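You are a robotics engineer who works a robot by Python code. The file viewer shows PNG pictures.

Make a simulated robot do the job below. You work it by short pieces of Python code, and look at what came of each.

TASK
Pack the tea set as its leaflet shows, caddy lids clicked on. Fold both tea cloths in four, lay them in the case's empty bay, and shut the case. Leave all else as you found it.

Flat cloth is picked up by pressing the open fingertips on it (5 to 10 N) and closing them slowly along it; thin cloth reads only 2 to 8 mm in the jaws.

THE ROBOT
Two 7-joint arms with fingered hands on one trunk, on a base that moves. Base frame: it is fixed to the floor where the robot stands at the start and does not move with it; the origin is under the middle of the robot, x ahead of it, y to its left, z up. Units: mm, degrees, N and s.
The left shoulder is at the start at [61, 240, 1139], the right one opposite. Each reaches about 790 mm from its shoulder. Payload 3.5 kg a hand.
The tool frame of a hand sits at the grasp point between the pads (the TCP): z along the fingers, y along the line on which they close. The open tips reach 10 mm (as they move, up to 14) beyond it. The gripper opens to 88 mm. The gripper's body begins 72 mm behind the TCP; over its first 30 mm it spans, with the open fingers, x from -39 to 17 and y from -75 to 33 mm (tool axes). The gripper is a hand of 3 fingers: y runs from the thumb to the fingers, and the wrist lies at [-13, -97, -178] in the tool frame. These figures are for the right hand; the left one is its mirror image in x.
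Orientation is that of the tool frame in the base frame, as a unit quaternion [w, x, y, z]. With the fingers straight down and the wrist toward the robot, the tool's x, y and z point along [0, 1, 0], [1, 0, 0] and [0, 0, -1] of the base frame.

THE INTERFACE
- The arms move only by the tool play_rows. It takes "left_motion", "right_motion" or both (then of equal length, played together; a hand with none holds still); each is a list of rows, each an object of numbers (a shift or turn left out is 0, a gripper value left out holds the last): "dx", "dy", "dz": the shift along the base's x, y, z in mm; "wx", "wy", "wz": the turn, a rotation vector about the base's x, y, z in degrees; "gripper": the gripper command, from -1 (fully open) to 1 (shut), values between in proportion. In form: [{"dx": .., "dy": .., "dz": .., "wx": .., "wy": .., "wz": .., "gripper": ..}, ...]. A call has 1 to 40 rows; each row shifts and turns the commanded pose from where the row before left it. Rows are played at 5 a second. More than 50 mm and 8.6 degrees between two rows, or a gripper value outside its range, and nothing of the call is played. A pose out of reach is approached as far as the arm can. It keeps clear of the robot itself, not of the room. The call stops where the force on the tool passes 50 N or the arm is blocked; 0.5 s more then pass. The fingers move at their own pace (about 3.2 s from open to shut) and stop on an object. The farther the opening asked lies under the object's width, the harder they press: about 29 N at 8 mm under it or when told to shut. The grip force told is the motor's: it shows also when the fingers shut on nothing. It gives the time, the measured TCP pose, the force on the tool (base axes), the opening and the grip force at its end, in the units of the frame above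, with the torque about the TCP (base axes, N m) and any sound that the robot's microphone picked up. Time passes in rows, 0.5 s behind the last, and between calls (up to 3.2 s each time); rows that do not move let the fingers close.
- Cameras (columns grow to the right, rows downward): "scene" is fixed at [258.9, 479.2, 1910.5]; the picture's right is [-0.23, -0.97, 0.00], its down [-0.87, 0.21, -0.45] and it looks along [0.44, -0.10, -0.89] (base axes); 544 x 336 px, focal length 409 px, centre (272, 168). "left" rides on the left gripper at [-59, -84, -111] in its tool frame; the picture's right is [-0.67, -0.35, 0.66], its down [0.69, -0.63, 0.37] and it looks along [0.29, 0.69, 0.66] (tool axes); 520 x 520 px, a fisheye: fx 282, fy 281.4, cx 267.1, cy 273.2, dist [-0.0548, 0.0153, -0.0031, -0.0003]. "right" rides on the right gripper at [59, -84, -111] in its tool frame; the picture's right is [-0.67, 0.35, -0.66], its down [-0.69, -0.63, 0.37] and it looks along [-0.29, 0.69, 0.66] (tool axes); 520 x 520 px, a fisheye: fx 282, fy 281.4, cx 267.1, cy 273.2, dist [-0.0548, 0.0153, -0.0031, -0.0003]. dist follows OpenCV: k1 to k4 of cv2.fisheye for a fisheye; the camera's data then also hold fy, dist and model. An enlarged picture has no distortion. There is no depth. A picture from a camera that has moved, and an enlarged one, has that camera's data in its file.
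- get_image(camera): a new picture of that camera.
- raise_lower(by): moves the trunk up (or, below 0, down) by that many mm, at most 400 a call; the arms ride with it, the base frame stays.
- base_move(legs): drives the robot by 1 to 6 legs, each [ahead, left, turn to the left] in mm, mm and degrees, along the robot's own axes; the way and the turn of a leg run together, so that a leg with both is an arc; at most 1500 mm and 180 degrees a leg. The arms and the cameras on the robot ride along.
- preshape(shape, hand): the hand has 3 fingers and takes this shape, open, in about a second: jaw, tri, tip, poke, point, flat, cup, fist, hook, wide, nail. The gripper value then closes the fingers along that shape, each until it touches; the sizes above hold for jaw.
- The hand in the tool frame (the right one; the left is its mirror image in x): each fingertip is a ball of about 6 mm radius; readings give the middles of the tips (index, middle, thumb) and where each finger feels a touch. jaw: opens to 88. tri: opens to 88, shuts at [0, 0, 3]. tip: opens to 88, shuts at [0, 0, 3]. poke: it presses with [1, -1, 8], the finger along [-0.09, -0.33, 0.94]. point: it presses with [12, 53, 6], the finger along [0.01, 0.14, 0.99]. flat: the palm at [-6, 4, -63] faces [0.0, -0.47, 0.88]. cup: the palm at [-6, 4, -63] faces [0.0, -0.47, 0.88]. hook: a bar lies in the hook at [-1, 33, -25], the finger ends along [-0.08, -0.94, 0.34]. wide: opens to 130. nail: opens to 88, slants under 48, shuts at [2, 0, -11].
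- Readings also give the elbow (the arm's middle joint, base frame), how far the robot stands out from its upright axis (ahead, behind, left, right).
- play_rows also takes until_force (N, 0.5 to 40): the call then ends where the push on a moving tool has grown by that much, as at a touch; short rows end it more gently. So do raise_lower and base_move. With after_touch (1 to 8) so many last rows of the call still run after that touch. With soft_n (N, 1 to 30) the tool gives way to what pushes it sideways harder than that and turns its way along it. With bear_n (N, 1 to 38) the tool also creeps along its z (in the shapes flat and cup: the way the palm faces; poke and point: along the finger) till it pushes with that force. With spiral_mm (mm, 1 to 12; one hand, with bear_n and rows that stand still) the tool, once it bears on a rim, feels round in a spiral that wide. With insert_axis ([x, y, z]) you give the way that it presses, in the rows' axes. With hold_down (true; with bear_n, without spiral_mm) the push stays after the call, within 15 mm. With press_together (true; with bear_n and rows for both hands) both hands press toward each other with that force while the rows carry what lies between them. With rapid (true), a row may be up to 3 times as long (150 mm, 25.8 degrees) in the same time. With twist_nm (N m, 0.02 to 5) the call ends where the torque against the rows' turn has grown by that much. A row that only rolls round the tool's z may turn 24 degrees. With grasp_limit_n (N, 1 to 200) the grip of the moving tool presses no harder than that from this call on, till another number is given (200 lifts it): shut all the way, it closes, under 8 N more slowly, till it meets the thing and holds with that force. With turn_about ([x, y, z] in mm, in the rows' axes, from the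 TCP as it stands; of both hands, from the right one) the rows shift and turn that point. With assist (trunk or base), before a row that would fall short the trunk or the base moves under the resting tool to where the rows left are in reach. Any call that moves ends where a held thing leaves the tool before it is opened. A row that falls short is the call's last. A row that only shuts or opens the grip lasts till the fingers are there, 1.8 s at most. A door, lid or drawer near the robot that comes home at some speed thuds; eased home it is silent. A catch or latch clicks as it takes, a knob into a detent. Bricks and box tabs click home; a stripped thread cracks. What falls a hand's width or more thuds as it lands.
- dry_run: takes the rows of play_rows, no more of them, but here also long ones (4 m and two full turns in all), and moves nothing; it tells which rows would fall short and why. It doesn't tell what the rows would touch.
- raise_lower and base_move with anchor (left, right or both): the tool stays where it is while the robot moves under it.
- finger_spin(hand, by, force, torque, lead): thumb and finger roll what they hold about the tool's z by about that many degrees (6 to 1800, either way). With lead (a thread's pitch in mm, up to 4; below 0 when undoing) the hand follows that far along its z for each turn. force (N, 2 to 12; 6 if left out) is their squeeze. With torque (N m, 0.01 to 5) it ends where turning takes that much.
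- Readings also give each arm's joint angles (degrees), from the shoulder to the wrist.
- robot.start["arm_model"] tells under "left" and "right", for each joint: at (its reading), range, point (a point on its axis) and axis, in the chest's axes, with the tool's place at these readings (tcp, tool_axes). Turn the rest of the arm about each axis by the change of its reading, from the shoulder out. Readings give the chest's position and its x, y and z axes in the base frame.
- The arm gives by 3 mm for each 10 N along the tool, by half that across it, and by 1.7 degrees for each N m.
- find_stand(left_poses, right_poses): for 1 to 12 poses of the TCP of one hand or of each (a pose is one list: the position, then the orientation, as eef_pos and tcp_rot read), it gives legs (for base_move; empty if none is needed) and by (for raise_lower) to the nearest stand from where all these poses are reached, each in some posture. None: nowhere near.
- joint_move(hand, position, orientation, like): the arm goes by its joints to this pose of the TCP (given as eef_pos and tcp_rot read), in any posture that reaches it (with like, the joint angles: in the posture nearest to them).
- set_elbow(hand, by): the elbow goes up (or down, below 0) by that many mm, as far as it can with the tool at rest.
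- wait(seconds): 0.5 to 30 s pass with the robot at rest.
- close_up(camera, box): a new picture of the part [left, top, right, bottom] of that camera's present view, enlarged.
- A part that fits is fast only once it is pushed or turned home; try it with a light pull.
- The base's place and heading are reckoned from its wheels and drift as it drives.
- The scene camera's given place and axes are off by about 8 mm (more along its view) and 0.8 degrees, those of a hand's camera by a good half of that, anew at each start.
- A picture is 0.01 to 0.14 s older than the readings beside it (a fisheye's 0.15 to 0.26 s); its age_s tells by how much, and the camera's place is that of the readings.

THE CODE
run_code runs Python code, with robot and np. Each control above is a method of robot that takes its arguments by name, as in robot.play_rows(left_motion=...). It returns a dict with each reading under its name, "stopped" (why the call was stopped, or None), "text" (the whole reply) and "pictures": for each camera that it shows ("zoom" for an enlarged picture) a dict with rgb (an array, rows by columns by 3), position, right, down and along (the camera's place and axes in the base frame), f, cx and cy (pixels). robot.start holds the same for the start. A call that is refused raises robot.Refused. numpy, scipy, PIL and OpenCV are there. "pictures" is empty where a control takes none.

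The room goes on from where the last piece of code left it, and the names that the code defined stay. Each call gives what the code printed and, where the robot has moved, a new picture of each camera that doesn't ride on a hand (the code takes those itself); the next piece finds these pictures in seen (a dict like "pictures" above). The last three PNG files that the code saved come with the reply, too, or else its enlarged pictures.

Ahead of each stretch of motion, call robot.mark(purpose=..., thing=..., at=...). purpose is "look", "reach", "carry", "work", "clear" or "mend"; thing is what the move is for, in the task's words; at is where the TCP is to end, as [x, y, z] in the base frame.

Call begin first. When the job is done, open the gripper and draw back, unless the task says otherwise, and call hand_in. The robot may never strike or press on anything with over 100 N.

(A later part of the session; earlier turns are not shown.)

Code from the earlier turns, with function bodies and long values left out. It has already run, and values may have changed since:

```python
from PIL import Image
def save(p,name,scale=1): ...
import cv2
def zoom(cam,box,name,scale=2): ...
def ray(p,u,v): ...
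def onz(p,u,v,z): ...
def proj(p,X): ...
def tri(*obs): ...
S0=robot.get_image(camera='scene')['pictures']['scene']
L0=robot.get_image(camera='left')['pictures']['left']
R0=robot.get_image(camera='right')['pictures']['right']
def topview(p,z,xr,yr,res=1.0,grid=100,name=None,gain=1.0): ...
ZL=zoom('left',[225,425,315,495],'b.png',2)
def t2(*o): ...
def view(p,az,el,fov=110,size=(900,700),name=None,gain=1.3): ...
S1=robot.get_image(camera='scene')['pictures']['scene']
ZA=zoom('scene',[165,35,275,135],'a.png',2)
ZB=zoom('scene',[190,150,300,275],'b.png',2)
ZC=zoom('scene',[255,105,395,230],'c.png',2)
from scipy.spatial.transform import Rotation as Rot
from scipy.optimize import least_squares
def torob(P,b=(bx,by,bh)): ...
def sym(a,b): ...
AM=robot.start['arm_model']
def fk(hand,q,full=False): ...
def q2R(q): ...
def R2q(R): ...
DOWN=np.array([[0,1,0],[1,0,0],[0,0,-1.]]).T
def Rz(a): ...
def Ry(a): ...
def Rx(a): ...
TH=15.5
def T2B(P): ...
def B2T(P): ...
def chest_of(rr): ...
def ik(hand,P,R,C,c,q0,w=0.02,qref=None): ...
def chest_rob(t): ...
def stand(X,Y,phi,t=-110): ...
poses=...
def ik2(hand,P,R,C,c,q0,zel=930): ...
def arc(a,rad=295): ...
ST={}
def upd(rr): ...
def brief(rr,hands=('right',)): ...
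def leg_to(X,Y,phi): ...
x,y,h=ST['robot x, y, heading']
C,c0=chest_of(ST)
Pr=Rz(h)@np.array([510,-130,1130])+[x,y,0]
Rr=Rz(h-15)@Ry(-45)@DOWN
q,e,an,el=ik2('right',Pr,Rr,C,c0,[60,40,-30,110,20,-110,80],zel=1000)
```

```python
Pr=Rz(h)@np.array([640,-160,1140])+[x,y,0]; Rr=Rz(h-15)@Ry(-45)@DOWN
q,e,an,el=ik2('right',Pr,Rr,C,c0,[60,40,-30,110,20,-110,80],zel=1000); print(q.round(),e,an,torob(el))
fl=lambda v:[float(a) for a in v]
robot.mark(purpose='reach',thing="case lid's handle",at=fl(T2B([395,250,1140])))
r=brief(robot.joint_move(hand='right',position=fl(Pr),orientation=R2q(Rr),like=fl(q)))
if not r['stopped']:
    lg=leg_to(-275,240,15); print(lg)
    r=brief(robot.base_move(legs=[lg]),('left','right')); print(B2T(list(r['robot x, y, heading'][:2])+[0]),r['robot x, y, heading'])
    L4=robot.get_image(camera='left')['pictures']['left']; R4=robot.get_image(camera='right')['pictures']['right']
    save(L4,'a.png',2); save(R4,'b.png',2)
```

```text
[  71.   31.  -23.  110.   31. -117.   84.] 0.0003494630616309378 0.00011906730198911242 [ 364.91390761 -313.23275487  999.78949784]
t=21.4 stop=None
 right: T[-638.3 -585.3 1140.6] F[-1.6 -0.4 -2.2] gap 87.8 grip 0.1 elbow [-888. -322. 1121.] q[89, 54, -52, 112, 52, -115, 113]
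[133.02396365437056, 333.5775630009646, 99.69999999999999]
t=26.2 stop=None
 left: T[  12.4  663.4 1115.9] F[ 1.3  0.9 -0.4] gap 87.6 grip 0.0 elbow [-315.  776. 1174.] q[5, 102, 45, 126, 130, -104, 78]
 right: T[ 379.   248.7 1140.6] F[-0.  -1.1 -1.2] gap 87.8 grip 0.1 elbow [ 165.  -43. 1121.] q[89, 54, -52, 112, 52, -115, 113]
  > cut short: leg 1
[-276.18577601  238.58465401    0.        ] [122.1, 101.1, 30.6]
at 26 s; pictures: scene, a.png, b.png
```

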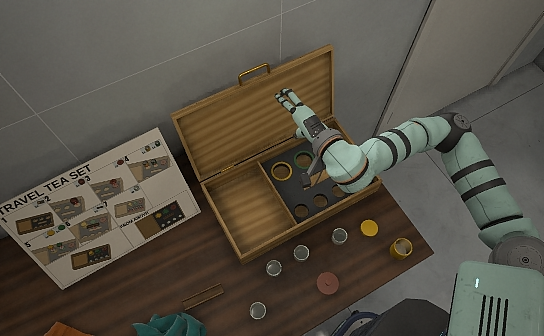

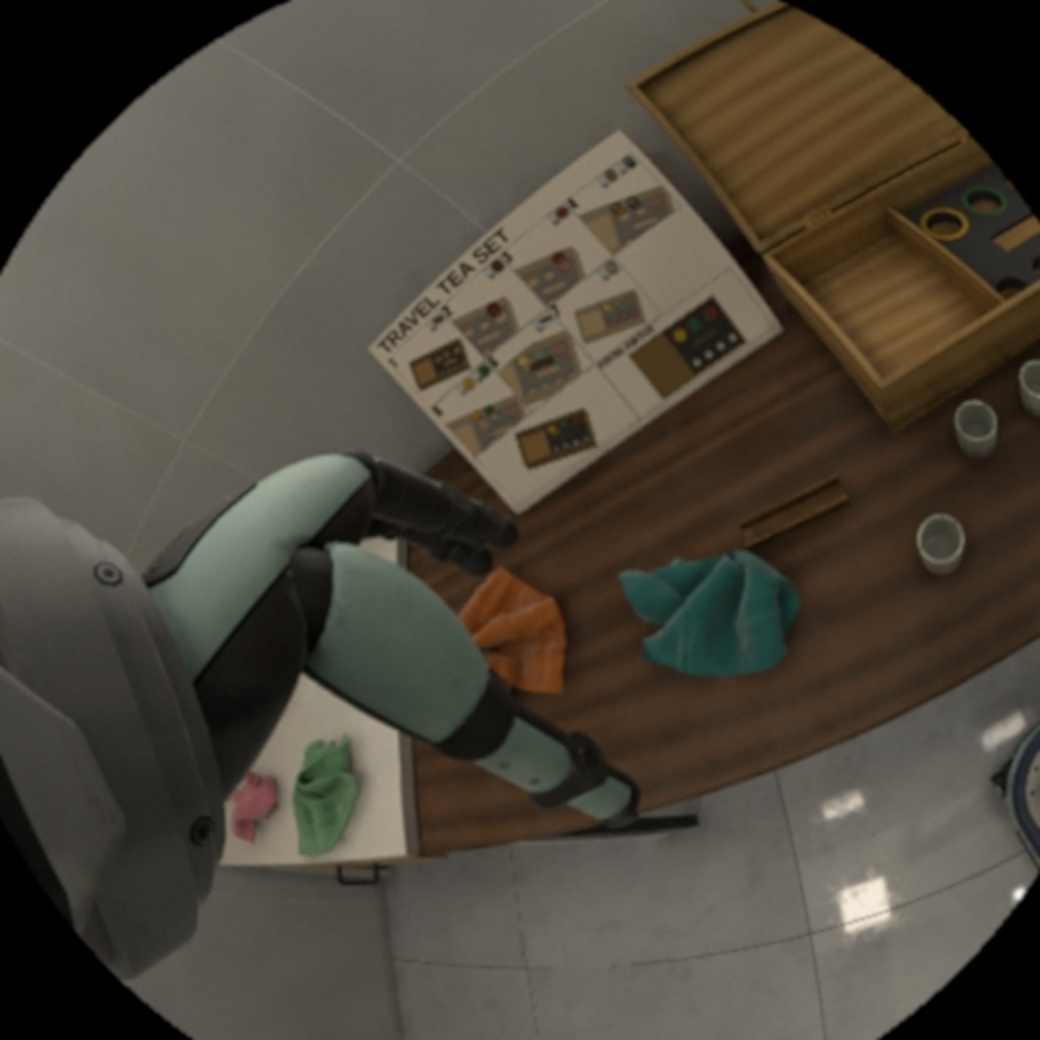

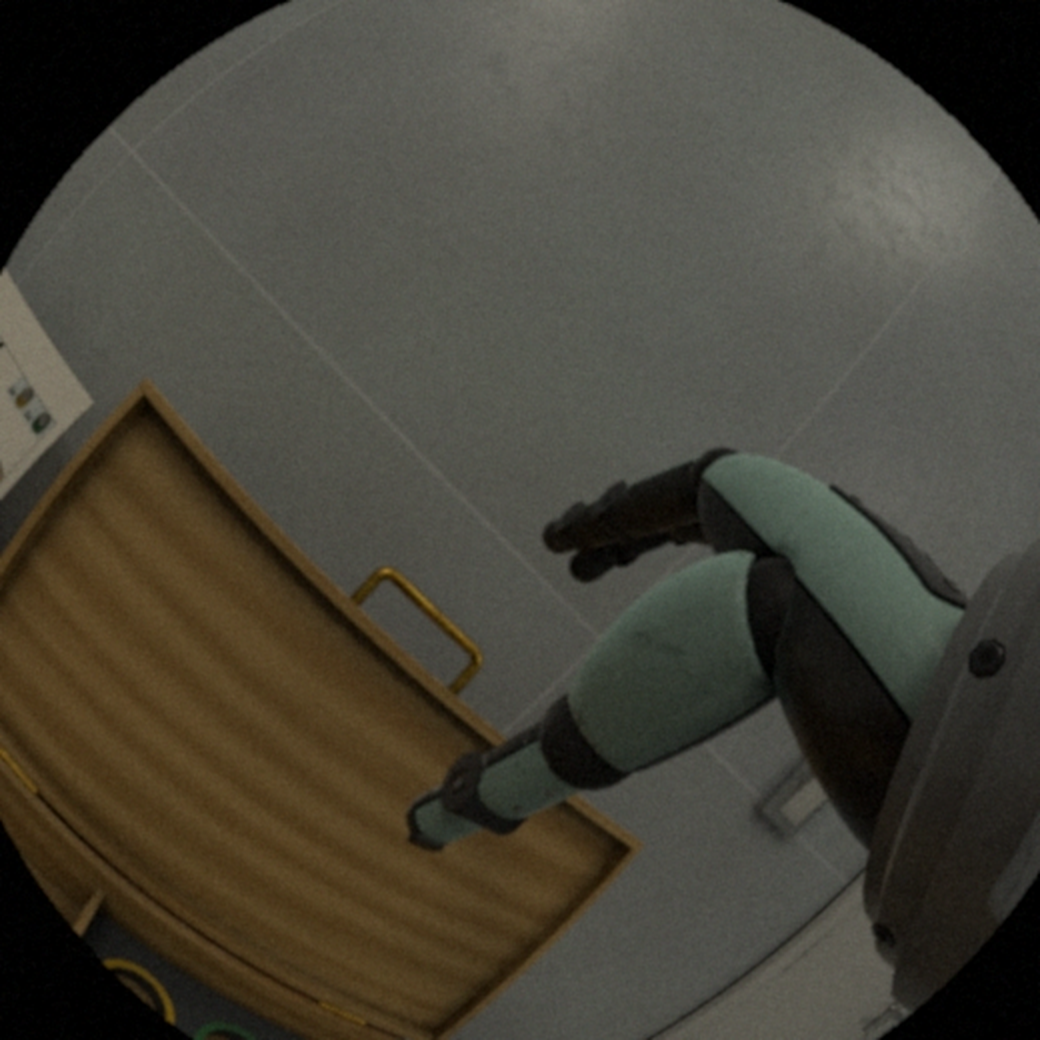

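```python
print(r['text'][-400:])
L4a=zoom('left',[370,60,520,230],'a.png',2)
R4a=zoom('right',[150,260,270,370],'b.png',2)
R4b=zoom('right',[30,160,340,470],'c.png',2)
```

```text
-0.1, -49.7, 0.7]]
right_joint angles: [89.2, 54.4, -52.3, 111.5, 51.9, -114.9, 113.1]
right_elbow: [622.0, -52.0, 1121.0]
trunk travel left (down, up): [-181.0, 273.0]
robot x, y, heading: [122.1, 101.1, 30.6]
stands out: [680.0, 260.0, 600.0, 450.0]
chest position: [148.2, 115.9, 1101.6]
chest axes: [[0.8418, 0.502, -0.1984], [-0.5122, 0.8589, -0.0001], [0.1703, 0.1017, 0.9801]]
cut short: leg 1
at 26 s; pictures: a.png, b.png, c.png
```

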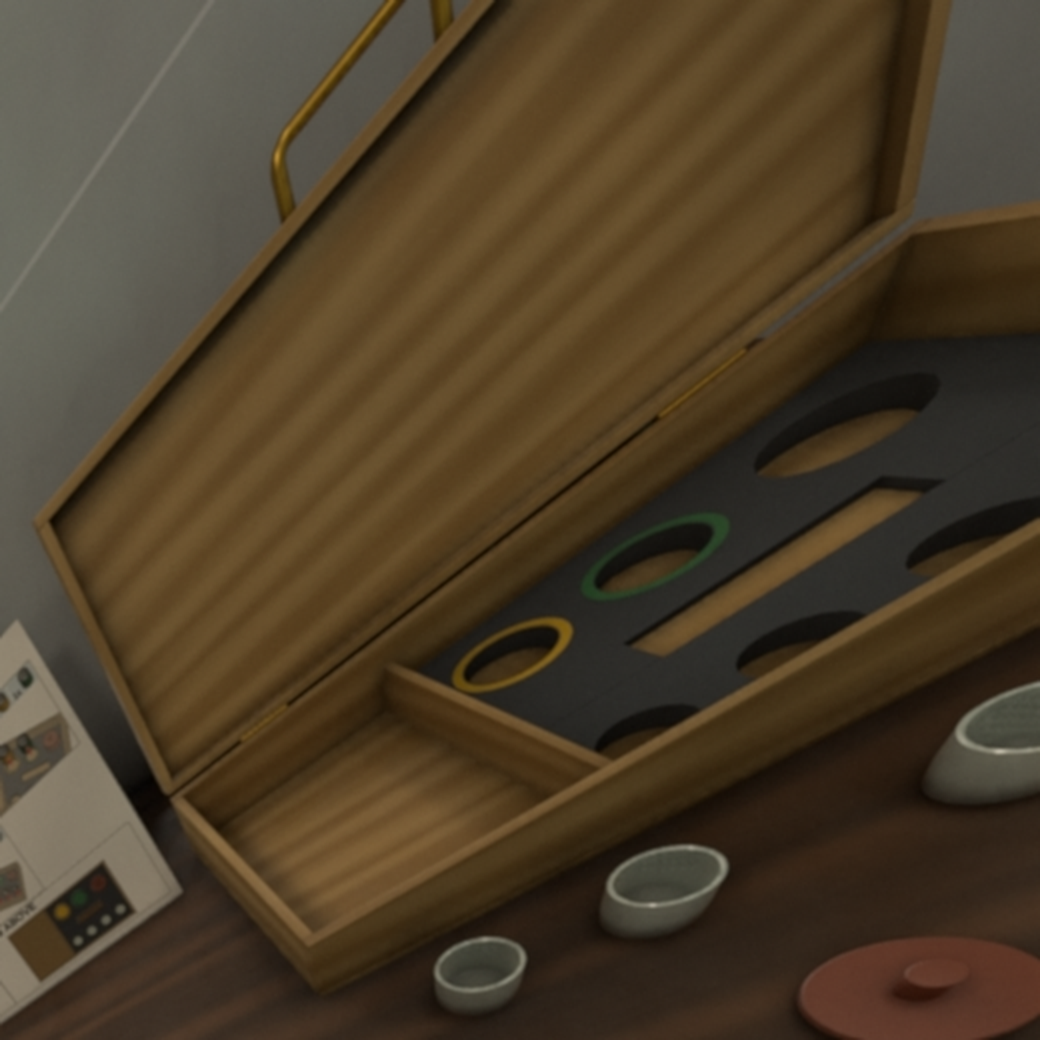

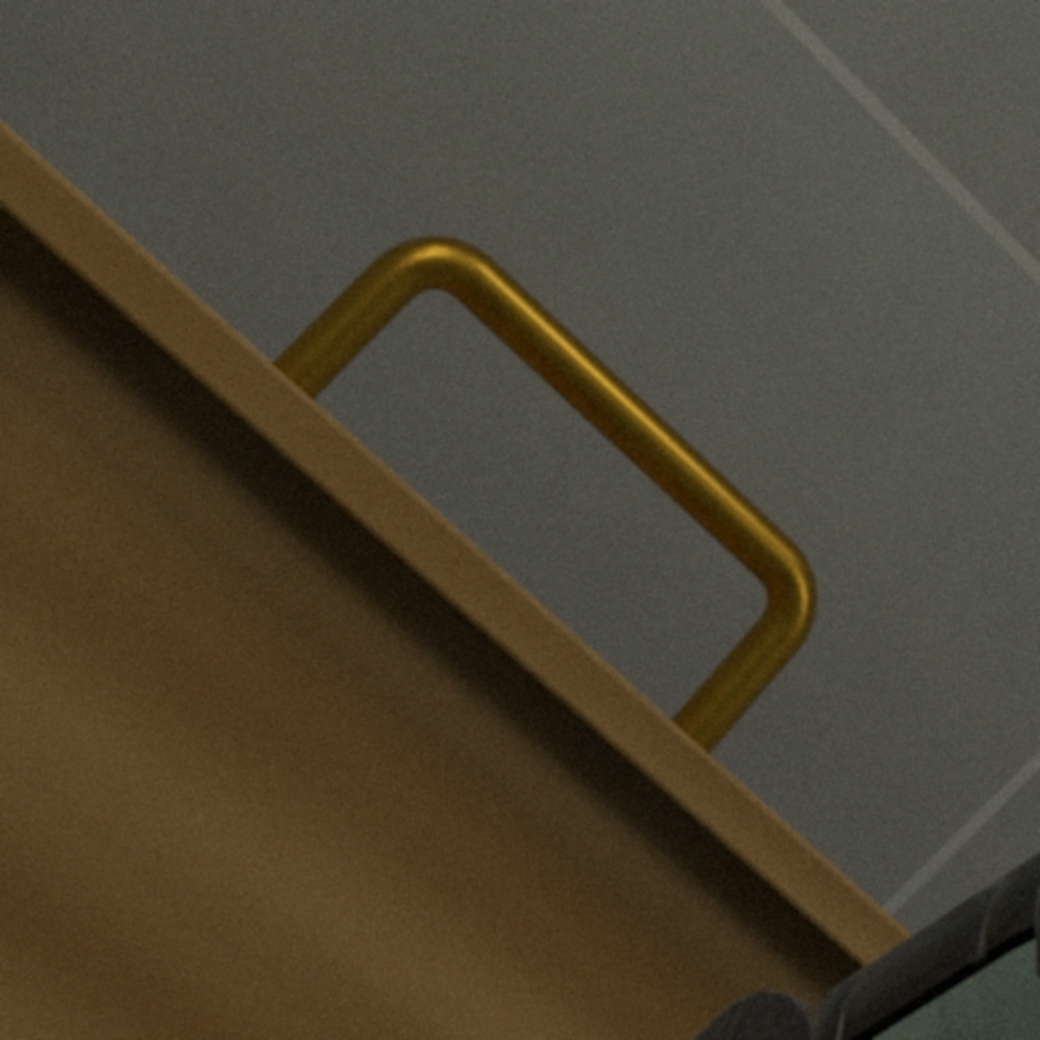

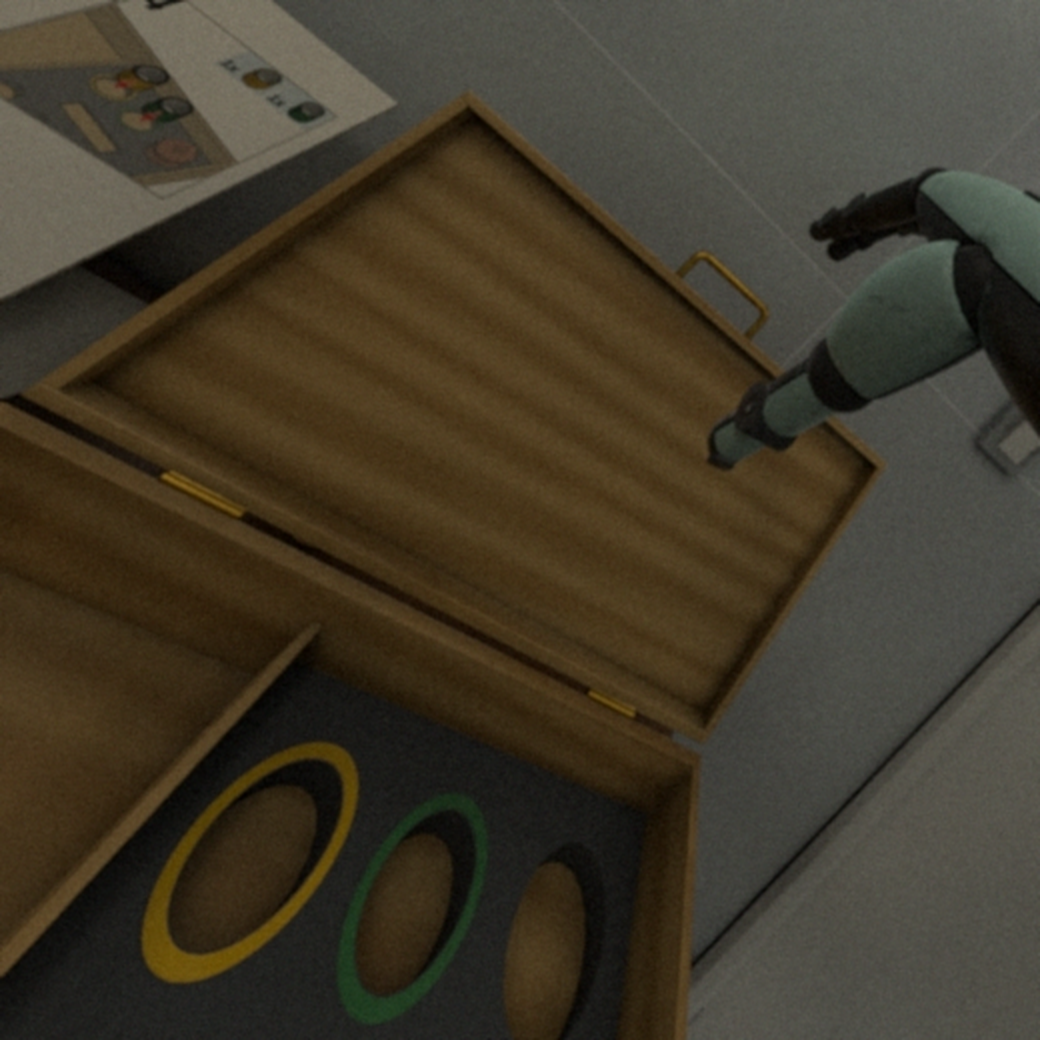

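```python
PAR={};SIG={};PRI={}
def par(n,v,s):
    PAR[n]=float(v);PRI[n]=float(v);SIG[n]=s
for c,(st_,sr) in dict(scene=(8,0.8),left=(4,0.45),right=(4,0.45)).items():
    for a in 'xyz': par(c+'t'+a,0,st_); par(c+'r'+a,0,sr)
STANCE=0
def new_stance(sx=15,sa=1.5):
    global STANCE
    k=STANCE; STANCE+=1
    for a,s in (('x',sx),('y',sx),('a',sa)): par(f'D{STANCE}{a}',PAR.get(f'D{k}{a}',0),s)
def Dk(k,P=None):
    P=PAR if P is None else P
    if k==0: return np.eye(3),np.zeros(3)
    return Rz(P[f'D{k}a']),np.array([P[f'D{k}x'],P[f'D{k}y'],0])
def B2W(X):
    R,t=Dk(STANCE); return R@B2T(X)+t
def W2B(X):
    R,t=Dk(STANCE); return T2B(R.T@(np.array(X,float)-t))
def RWB(): return Rz(TH)@Dk(STANCE)[0].T
def tag(p,cam,st=None): p['cam']=cam; p['st']=0 if cam=='scene' else (STANCE if st is None else st); return p
def campose(p,P=None):
    P=PAR if P is None else P; c=p['cam']
    R=np.array([p['right'],p['down'],p['along']]).T; U,_,Vt=np.linalg.svd(R); R=U@Vt
    o=np.array(p['position'])+R@[P[c+'t'+a] for a in 'xyz']
    R=R@Rot.from_rotvec([P[c+'r'+a] for a in 'xyz'],degrees=True).as_matrix()
    Rd,td=Dk(p['st'],P)
    return Rd@B2T(o)+td, Rd@Rz(-TH)@R
def W(p):
    o,R=campose(p); q=dict(p); q.update(position=o,right=R[:,0],down=R[:,1],along=R[:,2]); return q
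def camrays(p,uv):
    q=dict(p); q.update(position=np.zeros(3),right=[1,0,0],down=[0,1,0],along=[0,0,1]); return np.array([ray(q,u,v)[1] for u,v in uv])
def CW(P,a,b,z): 
    c,s=np.cos(np.radians(P['ca'])),np.sin(np.radians(P['ca'])); return np.array([P['cx']+c*a-s*b,P['cy']+s*a+c*b,z])
for n,v,s in [('cx',246,50),('cy',31,50),('ca',0,5),('zr',812,50),('Lc',477,50),('Wc',260,50),('tw',8,3),('zt',742,50),('zf',770,50),('sa0',110,50),('sa1',140,50),('sb0',80,50),('sb1',200,50)]: par(n,v,s)
PT={'c_RF':lambda P:CW(P,0,0,P['zr']),'c_LF':lambda P:CW(P,0,P['Lc'],P['zr']),'c_RB':lambda P:CW(P,P['Wc'],0,P['zr']),'c_LB':lambda P:CW(P,P['Wc'],P['Lc'],P['zr']),
'b_LF':lambda P:CW(P,0,P['Lc'],P['zt']),'b_RF':lambda P:CW(P,0,0,P['zt']),
's_BL':lambda P:CW(P,P['sa1'],P['sb1'],P['zf']),'s_BR':lambda P:CW(P,P['sa1'],P['sb0'],P['zf']),'s_FR':lambda P:CW(P,P['sa0'],P['sb0'],P['zf']),'s_FL':lambda P:CW(P,P['sa0'],P['sb1'],P['zf'])}
def freept(n,X):
    for a,v in zip('xyz',X): par(n+a,v,200)
    PT[n]=lambda P,n=n:np.array([P[n+'x'],P[n+'y'],P[n+'z']])
for n,X in dict(l_LT=(580,508,1055),l_RT=(580,31,1055),hL=(600,310,1095),hR=(600,230,1095),div=(500,310,800),lfBR=(450,545,745),lfTR=(580,545,1000),hLL=(510,440,815),hLR=(510,400,815),hRL=(510,140,815),hRR=(510,100,815)).items(): freept(n,X)
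OBS=[]  # (pic,kind,name,rays,sigma_rad)
def addpts(p,d,sc=2,sig=1.0):
    for n,(u,v) in d.items():
        uv=[((u+0.5)/sc-0.5,(v+0.5)/sc-0.5)]; ry=camrays(p,uv)
        s=np.linalg.norm(camrays(p,[(uv[0][0]+.7,uv[0][1]+.7)])-ry)*sig
        OBS.append((p,'pt',n,ry,max(s,0.0004)))
LN={};CI={}
def resid(P,obs,split=False):
    out=[];cache={}
    for p,kind,n,ry,s in obs:
        if id(p) not in cache: cache[id(p)]=campose(p,P)
        o,R=cache[id(p)]; d=ry@R.T
        if kind=='pt':
            v=PT[n](P)-o; v/=np.linalg.norm(v); e=v-d[0]
        elif kind=='ln':
            a,b=LN[n](P); nn=np.cross(a-o,b-a); nn/=np.linalg.norm(nn); e=d@nn
        else:
            c,rad=CI[n](P); t=(c[2]-o[2])/d[:,2]; X=o+d*t[:,None]-c; rr=np.linalg.norm(X,axis=1); u=X/rr[:,None]
            tg=np.stack([-u[:,1],u[:,0],0*rr],1); m=np.cross(tg,d); m/=np.linalg.norm(m,axis=1)[:,None]
            e=(rr-rad)*np.abs((m*u).sum(1))/t
        out.append(e/s)
    return out if split else np.concatenate(out)
def solve(free=None,obs=None,verbose=True):
    global COV
    obs=OBS if obs is None else obs; names=list(PAR) if free is None else list(free)
    def f(x):
        P=dict(PAR);P.update(zip(names,x)); e=resid(P,obs); e=np.sign(e)*np.sqrt(2*2.25*(np.sqrt(1+e*e/2.25)-1))
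        pr=[]
        for n in names:
            if n[0]=='D' and n[1:-1].isdigit():
                k=int(n[1:-1]); pr.append((P[n]-P.get(f'D{k-1}{n[-1]}',0))/SIG[n])
            else: pr.append((P[n]-PRI[n])/SIG[n])
        return np.r_[e,pr]
    s=least_squares(f,[PAR[n] for n in names],x_scale='jac',max_nfev=25); PAR.update(zip(names,map(float,s.x)))
    COV=dict(zip(names,np.sqrt(np.diag(np.linalg.inv(s.jac.T@s.jac)))))
    if verbose: print('rms',np.sqrt(np.mean(resid(PAR,obs)**2)).round(2))
def show(pref=None):
    print('  '.join(f"{n}={v:.2f}±{COV.get(n,0):.2f}" for n,v in PAR.items() if pref is None or n.startswith(pref)))
for p in (ZA,ZB,ZC,S0,S1): tag(p,'scene')
tag(L0,'left',0);tag(R0,'right',0);tag(ZL,'left',0)
new_stance()
for p in (L4,L4a): tag(p,'left')
for p in (R4,R4a,R4b): tag(p,'right')
addpts(ZA,dict(l_LT=(225,574),hL=(678,273),hR=(862,195),lfTR=(123,620)),sig=1.5)
addpts(ZB,dict(c_LB=(304,180),c_LF=(519,585),b_LF=(528,618),div=(615,61),lfBR=(308,334),hLL=(418,116),hLR=(486,85)))
addpts(ZC,dict(c_RB=(594,67),c_RF=(853,409),hRL=(435,140),hRR=(495,113),s_BL=(406,413),s_BR=(578,324),s_FR=(605,366),s_FL=(432,457)))
addpts(L4a,dict(l_LT=(34,522),c_LB=(171,798),c_LF=(310,946),b_LF=(321,996),lfTR=(18,620),lfBR=(182,892),div=(391,664),hLL=(240,739),hLR=(288,704),hRL=(659,416),hRR=(747,350),s_BL=(627,644),s_BR=(878,477),s_FR=(946,482),s_FL=(664,656),hL=(280,152)),sig=1.3)
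addpts(R4b,dict(l_LT=(468,92),l_RT=(885,467),c_RB=(701,757),div=(316,625),lfTR=(397,102),hLL=(163,476),hLR=(244,514),hRL=(589,694),hRR=(635,714)),sig=1.3)
addpts(R4a,dict(hL=(435,263),hR=(792,592)),sig=2)
addpts(L0,dict(l_RT=(398,139),c_RF=(636,254),c_LF=(449,540)),1.5,1.3)
addpts(R0,dict(l_RT=(437,164),l_LT=(219,16),c_RF=(283,380),c_LF=(28,212)),1.5,1.3)
solve();show()
for o,e in zip(OBS,resid(PAR,OBS,True)):
    if np.linalg.norm(e)>2: print(o[0]['cam'],o[2],np.linalg.norm(e).round(1))
```

```text
rms 0.42
scenetx=0.42±5.63  scenerx=-0.40±0.31  scenety=-1.21±5.80  scenery=0.24±0.28  scenetz=9.23±5.59  scenerz=0.53±0.35  lefttx=-0.64±3.09  leftrx=0.27±0.30  leftty=1.22±3.26  leftry=0.03±0.27  lefttz=-4.51±2.75  leftrz=-0.24±0.22  righttx=-2.18±3.02  rightrx=0.53±0.27  rightty=1.04±3.22  rightry=-0.01±0.32  righttz=0.10±2.71  rightrz=0.14±0.22  cx=228.22±4.46  cy=47.08±4.23  ca=-0.32±0.37  zr=827.90±5.21  Lc=459.96±3.88  Wc=250.21±2.42  tw=8.00±3.00  zt=758.98±6.43  zf=776.58±5.68  sa0=103.33±1.95  sa1=133.50±2.14  sb0=80.82±2.23  sb1=195.00±2.46  l_LTx=548.04±5.73  l_LTy=505.18±4.76  l_LTz=1070.98±3.65  l_RTx=535.53±8.83  l_RTy=55.18±5.68  l_RTz=1070.43±4.44  hLx=569.41±5.77  hLy=309.46±4.33  hLz=1093.83±3.39  hRx=567.61±5.79  hRy=233.65±4.31  hRz=1094.11±3.42  divx=472.01±6.19  divy=321.90±4.21  divz=804.50±6.35  lfBRx=427.54±6.58  lfBRy=539.73±4.84  lfBRz=762.13±8.34  lfTRx=579.59±6.07  lfTRy=544.51±5.05  lfTRz=1023.66±3.98  hLLx=483.71±5.98  hLLy=435.79±4.44  hLLz=828.84±5.54  hLRx=482.76±6.03  hLRy=394.86±4.33  hLRz=829.12±5.70  hRLx=482.57±6.33  hRLy=152.28±4.48  hRLz=826.92±6.14  hRRx=481.11±6.34  hRRy=112.63±4.61  hRRz=827.38±6.09  D1x=10.84±3.56  D1y=21.18±3.97  D1a=2.10±0.37
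at 26 s; pictures: none, as the robot has not moved
```

```python
from scipy.spatial.transform import Slerp
def pose(hand):
    return B2W(ST[hand+'_eef_pos']), RWB().T@q2R(ST[hand+'_tcp_rot'])
def G(gap): return float(np.clip(1-gap/43.8,-1,1))
def brief(rr,hands=('right',)):
    upd(rr); out=f"t={rr['time_s']} stop={rr['stopped']}"
    for h in hands:
        p,R=pose(h)
        out+=f"\n {h}: W{p.round(1)} rot{Rot.from_matrix(R@DOWN.T).as_euler('xyz',degrees=True).round(1)} F{(RWB().T@np.array(rr[h+'_force'])).round(1)} gap {rr[h+'_finger_gap']} grip {rr[h+'_grip_force']} elbow {B2W(rr[h+'_elbow']).round()} q{np.round(rr[h+'_joint angles']).astype(int).tolist()}"
    keys=('time_s','left_','right_','trunk travel','robot x','stands out','chest ')
    for l in rr['text'].split('\n'):
        if not l.startswith(keys) or 'touch' in l or 'mean' in l: out+='\n  > '+l
    print(out); return rr
def rows_from(poses,start,grips=None):
    rows=[];p0,R0=start;M=RWB()
    for i,(p,R) in enumerate(poses):
        d=M@(np.array(p)-p0); w=M@Rot.from_matrix(R@R0.T).as_rotvec(degrees=True)
        row=dict(dx=float(d[0]),dy=float(d[1]),dz=float(d[2]),wx=float(w[0]),wy=float(w[1]),wz=float(w[2]))
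        if grips is not None and grips[i] is not None: row['gripper']=float(grips[i])
        rows.append(row);p0,R0=np.array(p,float),R
    return rows
def dense(start,wps,blend=25):
    P=[np.array(start[0],float)]+[np.array(w[0],float) for w in wps]; Rs=[start[1]]
    for w in wps: Rs.append(Rs[-1] if len(w)<2 or w[1] is None else w[1])
    L=[max(np.linalg.norm(P[i+1]-P[i]),5.5*np.degrees(Rot.from_matrix(Rs[i+1]@Rs[i].T).magnitude()),1e-3) for i in range(len(P)-1)]
    S=np.r_[0,np.cumsum(L)]; n=max(int(S[-1]),8)+1; s=np.linspace(0,S[-1],n)
    X=np.stack([np.interp(s,S,[p[k] for p in P]) for k in range(3)],1)
    k=int(min(blend,(n-1)/2))
    if k>0 and len(P)>2:
        Xe=np.r_[2*X[0]-X[k:0:-1],X,2*X[-1]-X[-2:-k-2:-1]]; ker=np.ones(2*k+1)/(2*k+1)
        X=np.stack([np.convolve(Xe[:,j],ker,'valid') for j in range(3)],1)
    return s,X,Slerp(S,Rot.from_matrix(Rs))
def sample(start,wps,v=40,n=None,blend=25,ease=True):
    s,X,sl=dense(start,wps,blend); L=s[-1]
    if n is None: n=max(1,int(np.ceil(L/v+(1.2 if ease and L>12 else 0))))
    w=np.ones(n)
    if ease and n>=3: w[0]=0.5;w[-1]=0.35; w[-2]=0.8 if n>3 else 1
    t=np.clip(np.cumsum(w)/w.sum()*L,0,L)
    return [(np.array([np.interp(a,s,X[:,k]) for k in range(3)]),sl(a).as_matrix()) for a in t]
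def mk(hand,wps,v=40,gap=None,n=None,blend=25,hold=0,start=None,ease=True):
    st=pose(hand) if start is None else start; ps=sample(st,wps,v,n,blend,ease); ps+= [ps[-1]]*hold
    g=[None]*len(ps)
    if gap is not None: g[0]=G(gap)
    return rows_from(ps,st,g)
def go(hand,wps,v=40,gap=None,n=None,blend=25,hold=0,ease=True,**kw):
    rows=mk(hand,wps,v,gap,n,blend,hold,ease=ease)
    return brief(robot.play_rows(**{hand+'_motion':rows},**kw),(hand,))
def dry(hand,rows): 
    d=robot.dry_run(**{hand+'_motion':rows}); print(d['text'])
def mark(purpose,thing,P): robot.mark(purpose=purpose,thing=thing,at=fl(W2B(P)))
def ORI(yaw=0,tilt=0,roll=0): return Rz(yaw)@Ry(-tilt)@Rx(roll)@DOWN
def chestW():
    C,c=chest_of(ST); return RWB().T@C,B2W(c)
def baseW():
    x,y,h=ST['robot x, y, heading']; return np.r_[B2W([x,y,0])[:2],h-TH+PAR[f'D{STANCE}a']]
print(baseW(),pose('right')[0])
HB=(PT['hL'](PAR)+PT['hR'](PAR))/2; HG=np.array([482.5,HB[1],828]); RAD=np.linalg.norm(HB-HG); A0=np.degrees(np.arctan2(HB[2]-HG[2],HG[0]-HB[0])); print(HB,RAD,A0)
def harc(a): return HG+RAD*np.array([-np.cos(np.radians(a)),0,np.sin(np.radians(a))])
ps=[(harc(a),ORI(0,np.interp(a,[0,60,A0],[45,45,35]))) for a in np.linspace(A0,2,14)]
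dry('right',rows_from(ps,pose('right')))
Cc,cc=chestW(); q=ST['right_joint angles']
for p,R in ps:
    q,e,an,el=ik2('right',p,R,Cc,cc,q,zel=1000); print(p.round(),q.round(),round(e,1),el.round())
```

```text
[-273.89866002  249.48405978   17.19955767] [ 380.51281018  283.54808299 1140.6       ]
[ 568.50986388  271.5542744  1093.97194073] 279.5331285165636 107.92014215581838
every row is in reach
right fingertips at the last pose, as now bent (base frame): [[615.0, 247.0, 870.0], [620.0, 234.0, 870.0], [548.0, 226.0, 801.0]]
[ 569.  272. 1094.] [ 93.  38. -49.  53.  37. -70.  76.] 0.0 [ 185.   69. 1110.]
[ 530.  272. 1103.] [ 85.  38. -36.  70.  33. -83.  78.] 0.0 [ 183.   51. 1074.]
[ 490.  272. 1107.] [ 78.  36. -28.  83.  30. -94.  79.] 0.0 [ 177.   47. 1040.]
[ 451.  272. 1106.] [  72.   32.  -22.   94.   27. -102.   78.] 0.0 [ 167.   52. 1004.]
[ 412.  272. 1098.] [  70.   35.  -27.  105.   31. -111.   88.] 0.0 [ 165.   31. 1000.]
[ 374.  272. 1086.] [  68.   39.  -33.  114.   35. -120.   99.] 0.0 [ 163.   13. 1000.]
[ 339.  272. 1068.] [  68.   42.  -39.  121.   38. -128.  110.] 0.0 [161.   1. 999.]
[ 306.  272. 1045.] [  67.   43.  -46.  127.   44. -138.  122.] 0.0 [160.  -5. 999.]
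[ 277.  272. 1018.] [  67.   44.  -53.  132.   49. -149.  136.] 0.0 [159.  -7. 998.]
[252. 272. 987.] [  68.   44.  -62.  134.   57. -161.  152.] 0.0 [158.  -6. 995.]
[232. 272. 952.] [  61.   40.  -64.  135.   49. -162.  152.] 0.0 [141.  -5. 958.]
[217. 272. 916.] [  58.   39.  -70.  133.   43. -162.  155.] 0.0 [129.  -6. 939.]
[207. 272. 877.] [  57.   38.  -77.  130.   41. -162.  162.] 0.0 [125.  -6. 932.]
[203. 272. 838.] [  58.   38.  -85.  125.   40. -161.  170.] 0.0 [125.  -2. 931.]
at 26 s; pictures: scene
```

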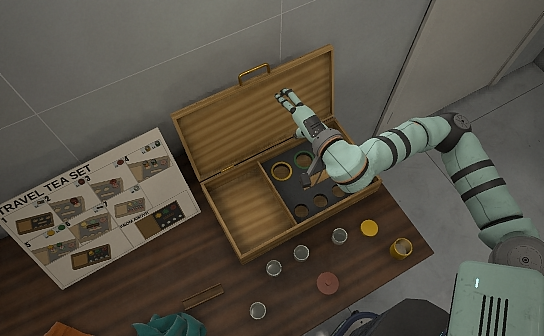

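```python
Rh=ORI(0,35)
mark('reach',"case lid's handle",HB)
go('right',[(HB-Rh[:,2]*50,Rh)],v=30,gap=32,hold=2)
def pic(cam,box=None,name=None,scale=2,gain=1.0):
    p=robot.get_image(camera=cam)['pictures'][cam] if box is None else robot.close_up(camera=cam,box=[int(round(b)) for b in box])['pictures']['zoom']
    tag(p,cam)
    if cam!='scene': p['tool']=(np.array(ST[cam+'_eef_pos']),q2R(ST[cam+'_tcp_rot'])); p['tips']=ST[cam+'_fingertips']
    if name: draw(p,name,scale=scale,gain=gain)
    return p
def draw(p,name,pts=(),curves=(),scale=2,gain=1.0):
    im=np.clip(np.asarray(p['rgb']).astype(float)*gain,0,255).astype(np.uint8)
    im=cv2.resize(im,None,fx=scale,fy=scale,interpolation=cv2.INTER_CUBIC); w=W(p)
    for X in pts:
        u,v=(proj(w,X)[0]+.5)*scale-.5
        if abs(u)<1e4 and abs(v)<1e4: cv2.drawMarker(im,(int(round(u)),int(round(v))),(255,0,255),cv2.MARKER_CROSS,12,1)
    for c in curves:
        uv=np.clip((proj(w,c)+.5)*scale-.5,-1e4,1e4); cv2.polylines(im,[np.round(uv*16).astype(np.int32)],False,(0,255,255),1,cv2.LINE_AA,4)
    Image.fromarray(im).save(name)
def tipsW(h):
    p,R=pose(h); return [p+R@np.array(t) for t in ST[h+'_fingertips']]
def aim(cam,X,half,name=None,**kw):
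    p=pic(cam); u,v=proj(W(p),X)[0]; Wd,Ht=(544,336) if cam=='scene' else (520,520); hx=half; hy=half*Ht/Wd
    u=np.clip(u,hx,Wd-hx);v=np.clip(v,hy,Ht-hy)
    return pic(cam,[u-hx,v-hy,u+hx,v+hy],name,**kw)
R5=aim('right',HB-Rh[:,2]*25,110); draw(R5,'a.png',[PT['hL'](PAR),PT['hR'](PAR)]+tipsW('right'),gain=1.5)
S5=aim('scene',HB-Rh[:,2]*25,50); draw(S5,'b.png',[PT['hL'](PAR),PT['hR'](PAR)]+tipsW('right'),gain=1.3)
print(ST['right_fingertips'])
```

```text
t=28.1 stop=None
 right: W[ 540.2  272.1 1134.6] rot[ -0.  -35.    0.1] F[ 0.3 -1.5 -1.6] gap 30.4 grip 0.0 elbow [ 183.   43. 1144.] q[98, 45, -56, 64, 48, -78, 83]
  > left_mean force: [0.17, 0.77, -1.12]
  > right_mean force: [0.68, -1.05, -1.31]
  > right joints allow a turn about the tool's z of: [50.0, -80.0]
[[5.5, 21.6, 3.6], [-8.9, 21.8, 3.1], [-0.1, -22.5, 3.0]]
at 28 s; pictures: scene, a.png, b.png
```

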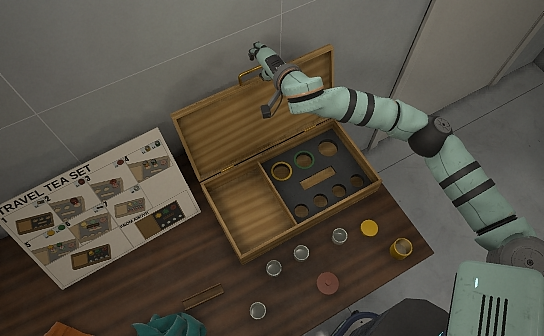

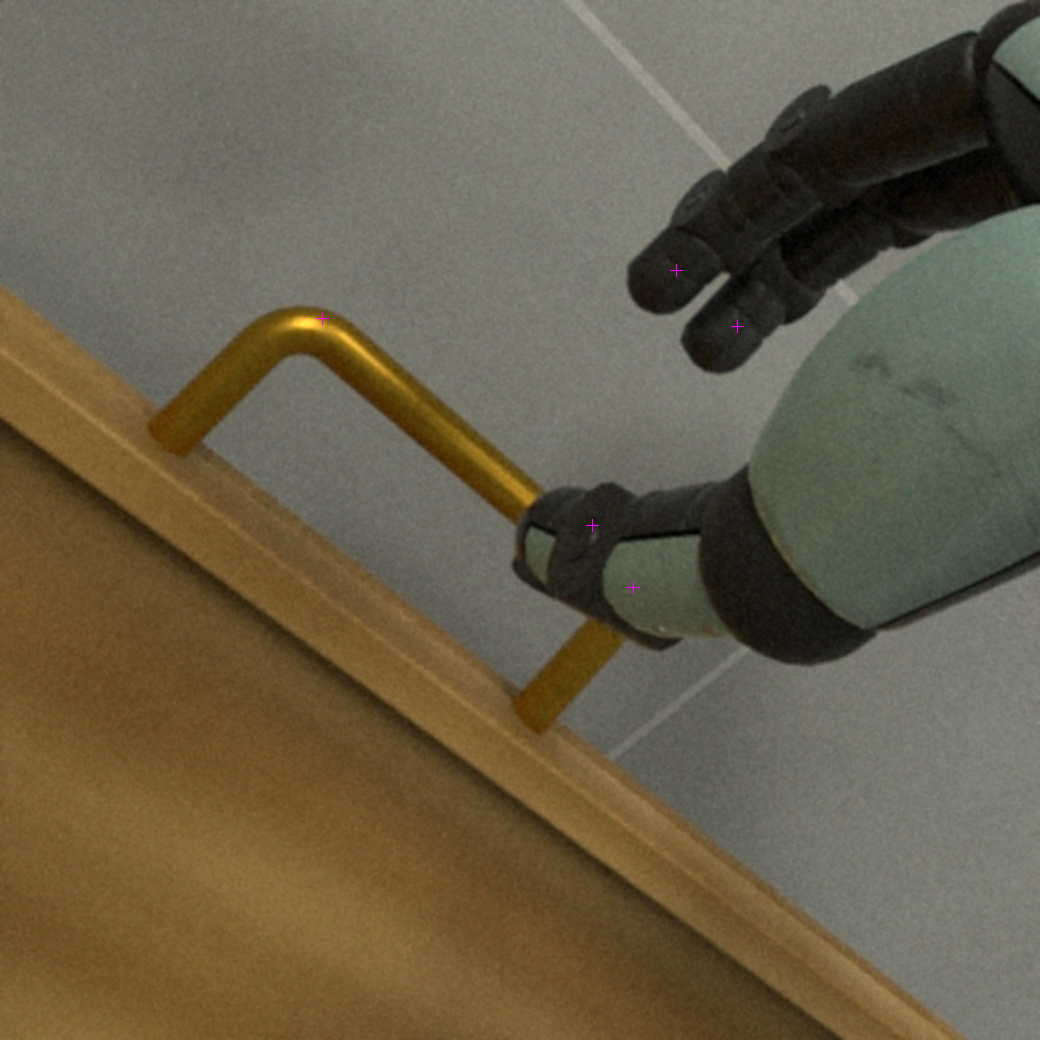

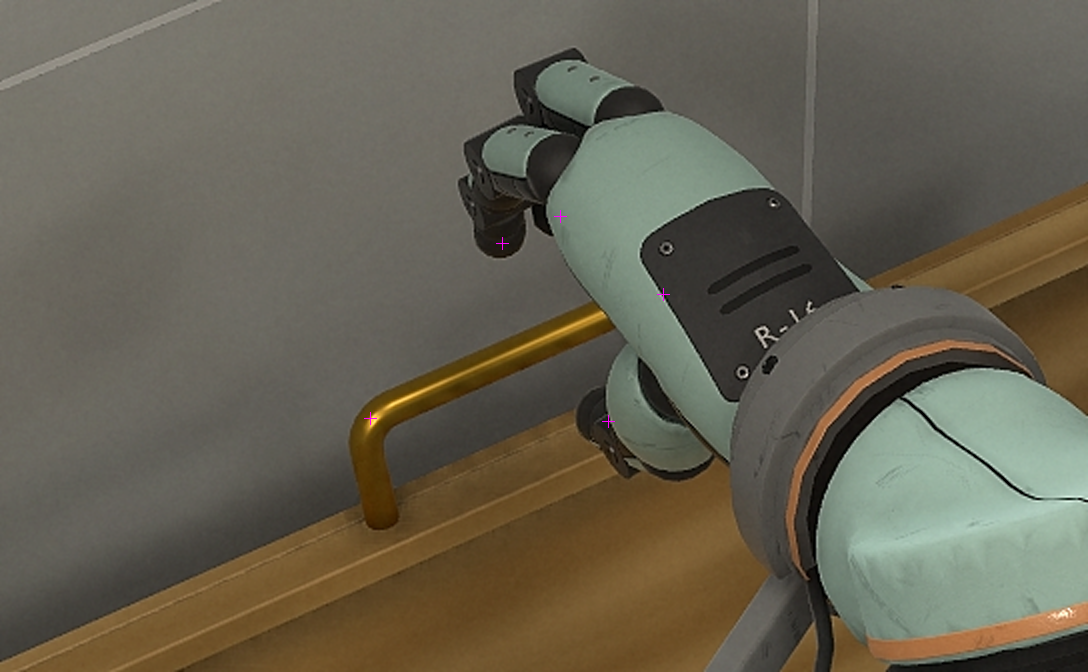

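```python
def addtips(p,hand,d,sc=2,sig=1.5):
    P0,R0=np.array(ST[hand+'_eef_pos']),q2R(ST[hand+'_tcp_rot'])
    for i,uv in d.items():
        X=B2T(P0+R0@np.array(ST[hand+'_fingertips'][i])); n=f'tip{len(OBS)}'; k=STANCE
        PT[n]=lambda P,X=X,k=k:Dk(k,P)[0]@X+Dk(k,P)[1]
        addpts(p,{n:uv},sc,sig)
        o=OBS[-1]; dist=np.linalg.norm(B2T(p['position'])-X); OBS[-1]=o[:4]+(max(o[4],0.6/dist),)
addtips(R5,'right',{0:(660,279),1:(717,339)})
addtips(S5,'right',{0:(499,238)})
freept('fL',(562,309,1065)); freept('fR',(562,233,1065))
addpts(R5,dict(hL=(300,329),fL=(168,438),fR=(533,716)),sig=2)
addpts(S5,dict(hL=(374,421),fL=(382,520)),sig=2)
addpts(ZA,dict(fL=(685,334),fR=(873,249)),sig=1.5)
solve();show(('right','scene','h','f','D','c','z'))
HB=(PT['hL'](PAR)+PT['hR'](PAR))/2; print(HB,pose('right')[0],pose('right')[1].T@(HB-pose('right')[0]))
```

```text
rms 0.43
scenetx=1.06±5.00  scenerx=-0.42±0.29  scenety=-1.17±5.46  scenery=0.32±0.26  scenetz=11.19±4.16  scenerz=0.60±0.33  righttx=2.12±0.74  rightrx=0.41±0.18  rightty=-1.10±0.68  rightry=-0.47±0.21  righttz=0.41±1.55  rightrz=0.16±0.21  cx=225.48±2.96  cy=48.44±2.45  ca=-0.40±0.35  zr=832.78±3.26  zt=764.11±4.65  zf=780.93±3.80  hLx=564.12±3.44  hLy=308.67±2.98  hLz=1096.59±1.08  hRx=563.31±3.58  hRy=233.30±2.98  hRz=1096.92±1.20  hLLx=480.02±4.34  hLLy=434.26±3.13  hLLz=833.16±3.72  hLRx=479.16±4.37  hLRy=393.51±3.02  hLRz=833.25±3.95  hRLx=478.54±4.43  hRLy=152.36±3.14  hRLz=831.36±4.47  hRRx=477.09±4.41  hRRy=112.92±3.25  hRRz=831.74±4.41  D1x=9.99±3.45  D1y=20.68±3.48  D1a=1.99±0.36  fLx=557.36±4.01  fLy=311.85±2.93  fLz=1070.71±2.31  fRx=557.54±4.30  fRy=230.69±3.27  fRz=1070.91±2.62
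[ 563.71407532  270.98408834 1096.75422489] [ 539.8263197   270.64743069 1134.6       ] [ 0.32798994 -2.12752525 44.70354526]
at 28 s; pictures: none, as the robot has not moved
```

```python
HG=np.array([478.7,HB[1],832.4]); RAD=np.linalg.norm(HB-HG); A0=np.degrees(np.arctan2(HB[2]-HG[2],HG[0]-HB[0])); print(RAD,A0)
mark('reach',"case lid's handle",HB)
r=go('right',[(HB+Rh[:,2]*2,Rh)],v=15,gap=25,until_force=8)
def grip(hand,gap,n=1,**kw):
    return brief(robot.play_rows(**{hand+'_motion':[dict(gripper=G(gap))]+[{}]*(n-1)},**kw),(hand,))
if not r['stopped']:
    grip('right',0,n=3,grasp_limit_n=15)
print(ST['right_fingertips'])
R6=aim('right',HB,70); draw(R6,'a.png',[PT['hL'](PAR),PT['hR'](PAR)]+tipsW('right'),gain=1.5)
```

```text
277.68786293186974 107.8273501842783
t=30.4 stop=None
 right: W[ 565.3  271.1 1095.2] rot[ -0. -35.   0.] F[-0.6 -1.1 -0.7] gap 26.0 grip 0.1 elbow [ 183.   56. 1127.] q[96, 42, -58, 57, 42, -70, 82]
  > right joints allow a turn about the tool's z of: [40.0, -70.0]
t=32.5 stop=None
 right: W[ 565.8  271.3 1092.5] rot[ -0.1 -35.1   0.1] F[-0.8 -0.6 -1.6] gap 0.6 grip 14.7 elbow [ 184.   55. 1126.] q[95, 42, -58, 57, 42, -70, 82]
  > left_mean force: [0.12, 0.75, -1.09]
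  > right_mean force: [-0.26, -1.1, -0.84]
  > right_touch: [[2.6, 2.9, -2.5], [-7.1, 0.4, -2.4], [-0.2, -2.3, -3.7]]
  > right joints allow a turn about the tool's z of: [40.0, -70.0]
[[3.2, 2.7, 1.3], [-7.7, 0.9, 2.6], [0.4, -3.4, 0.4]]
at 32 s; pictures: scene, a.png
```

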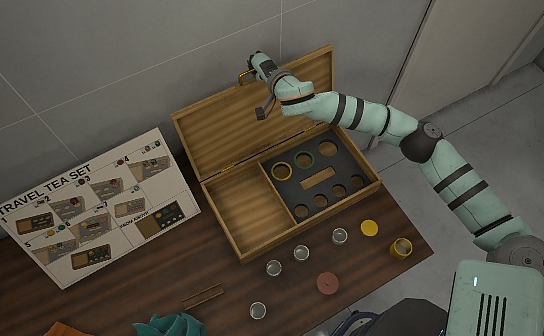

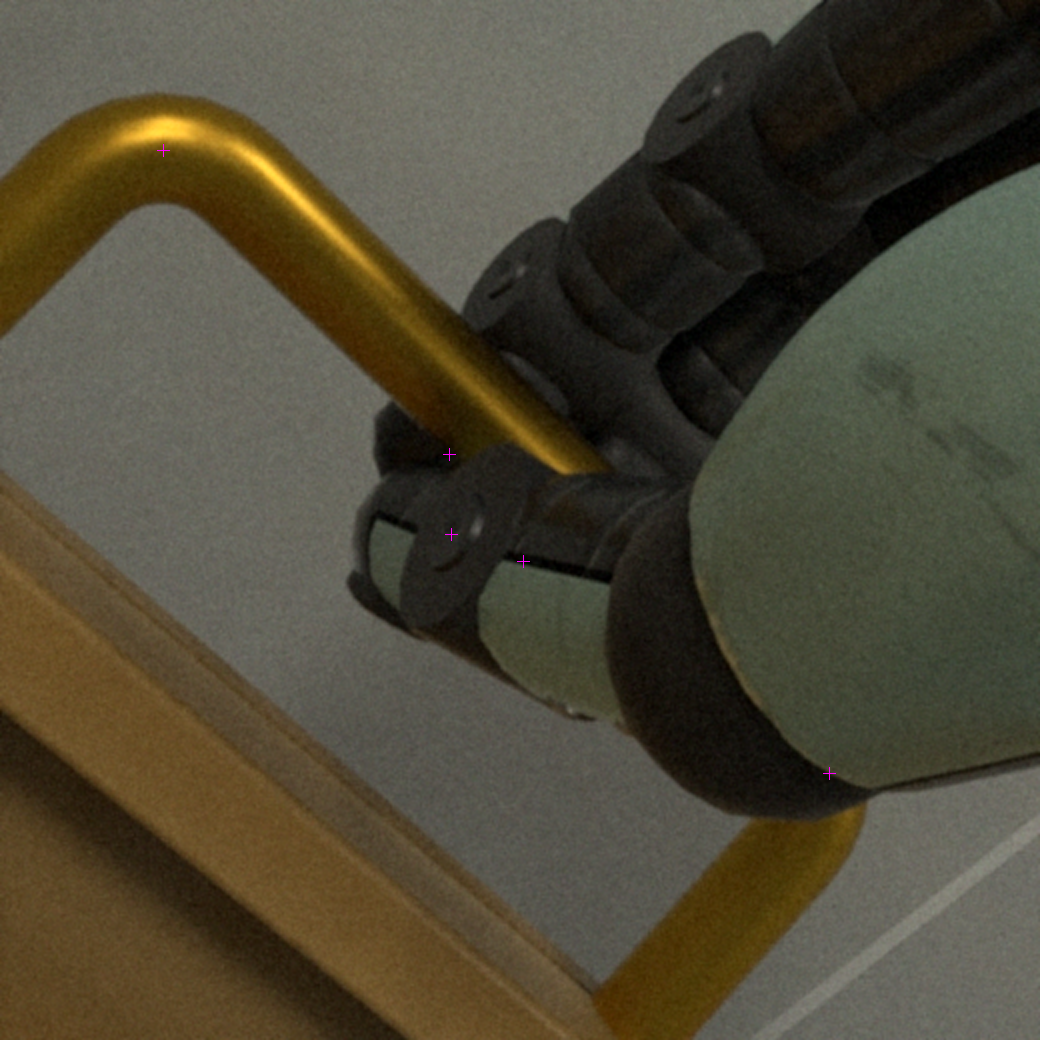

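```python
p,R=pose('right'); OFF=R.T@(HB-p); print(OFF)
def lidpose(a):
    R=ORI(0,np.interp(a,[0,60,A0],[45,45,35])); return (harc(a)-R@OFF,R)
mark('work','case lid (lower it to reach the parts behind it)',lidpose(2)[0])
r=go('right',[lidpose(a) for a in np.linspace(A0,50,25)[1:]],v=22,blend=0,hold=2)
R7=aim('right',harc(50),90); draw(R7,'a.png',[harc(50)+[0,38,0]]+tipsW('right'),gain=1.5)
```

```text
[-0.32236592  0.73785131 -4.67847629]
t=35.8 stop=None
 right: W[ 302.5  271.5 1044.5] rot[  0.3 -44.9  -0.1] F[ 2.2 -1.6 -5.5] gap 0.0 grip 15.2 elbow [ 167.  -14. 1031.] q[73, 48, -52, 129, 52, -143, 132]
  > left_mean force: [0.02, 1.14, -0.46]
  > right_mean force: [2.17, -0.64, -4.8]
  > right joints allow a turn about the tool's z of: [80.0, -340.0]
at 36 s; pictures: scene, a.png
```

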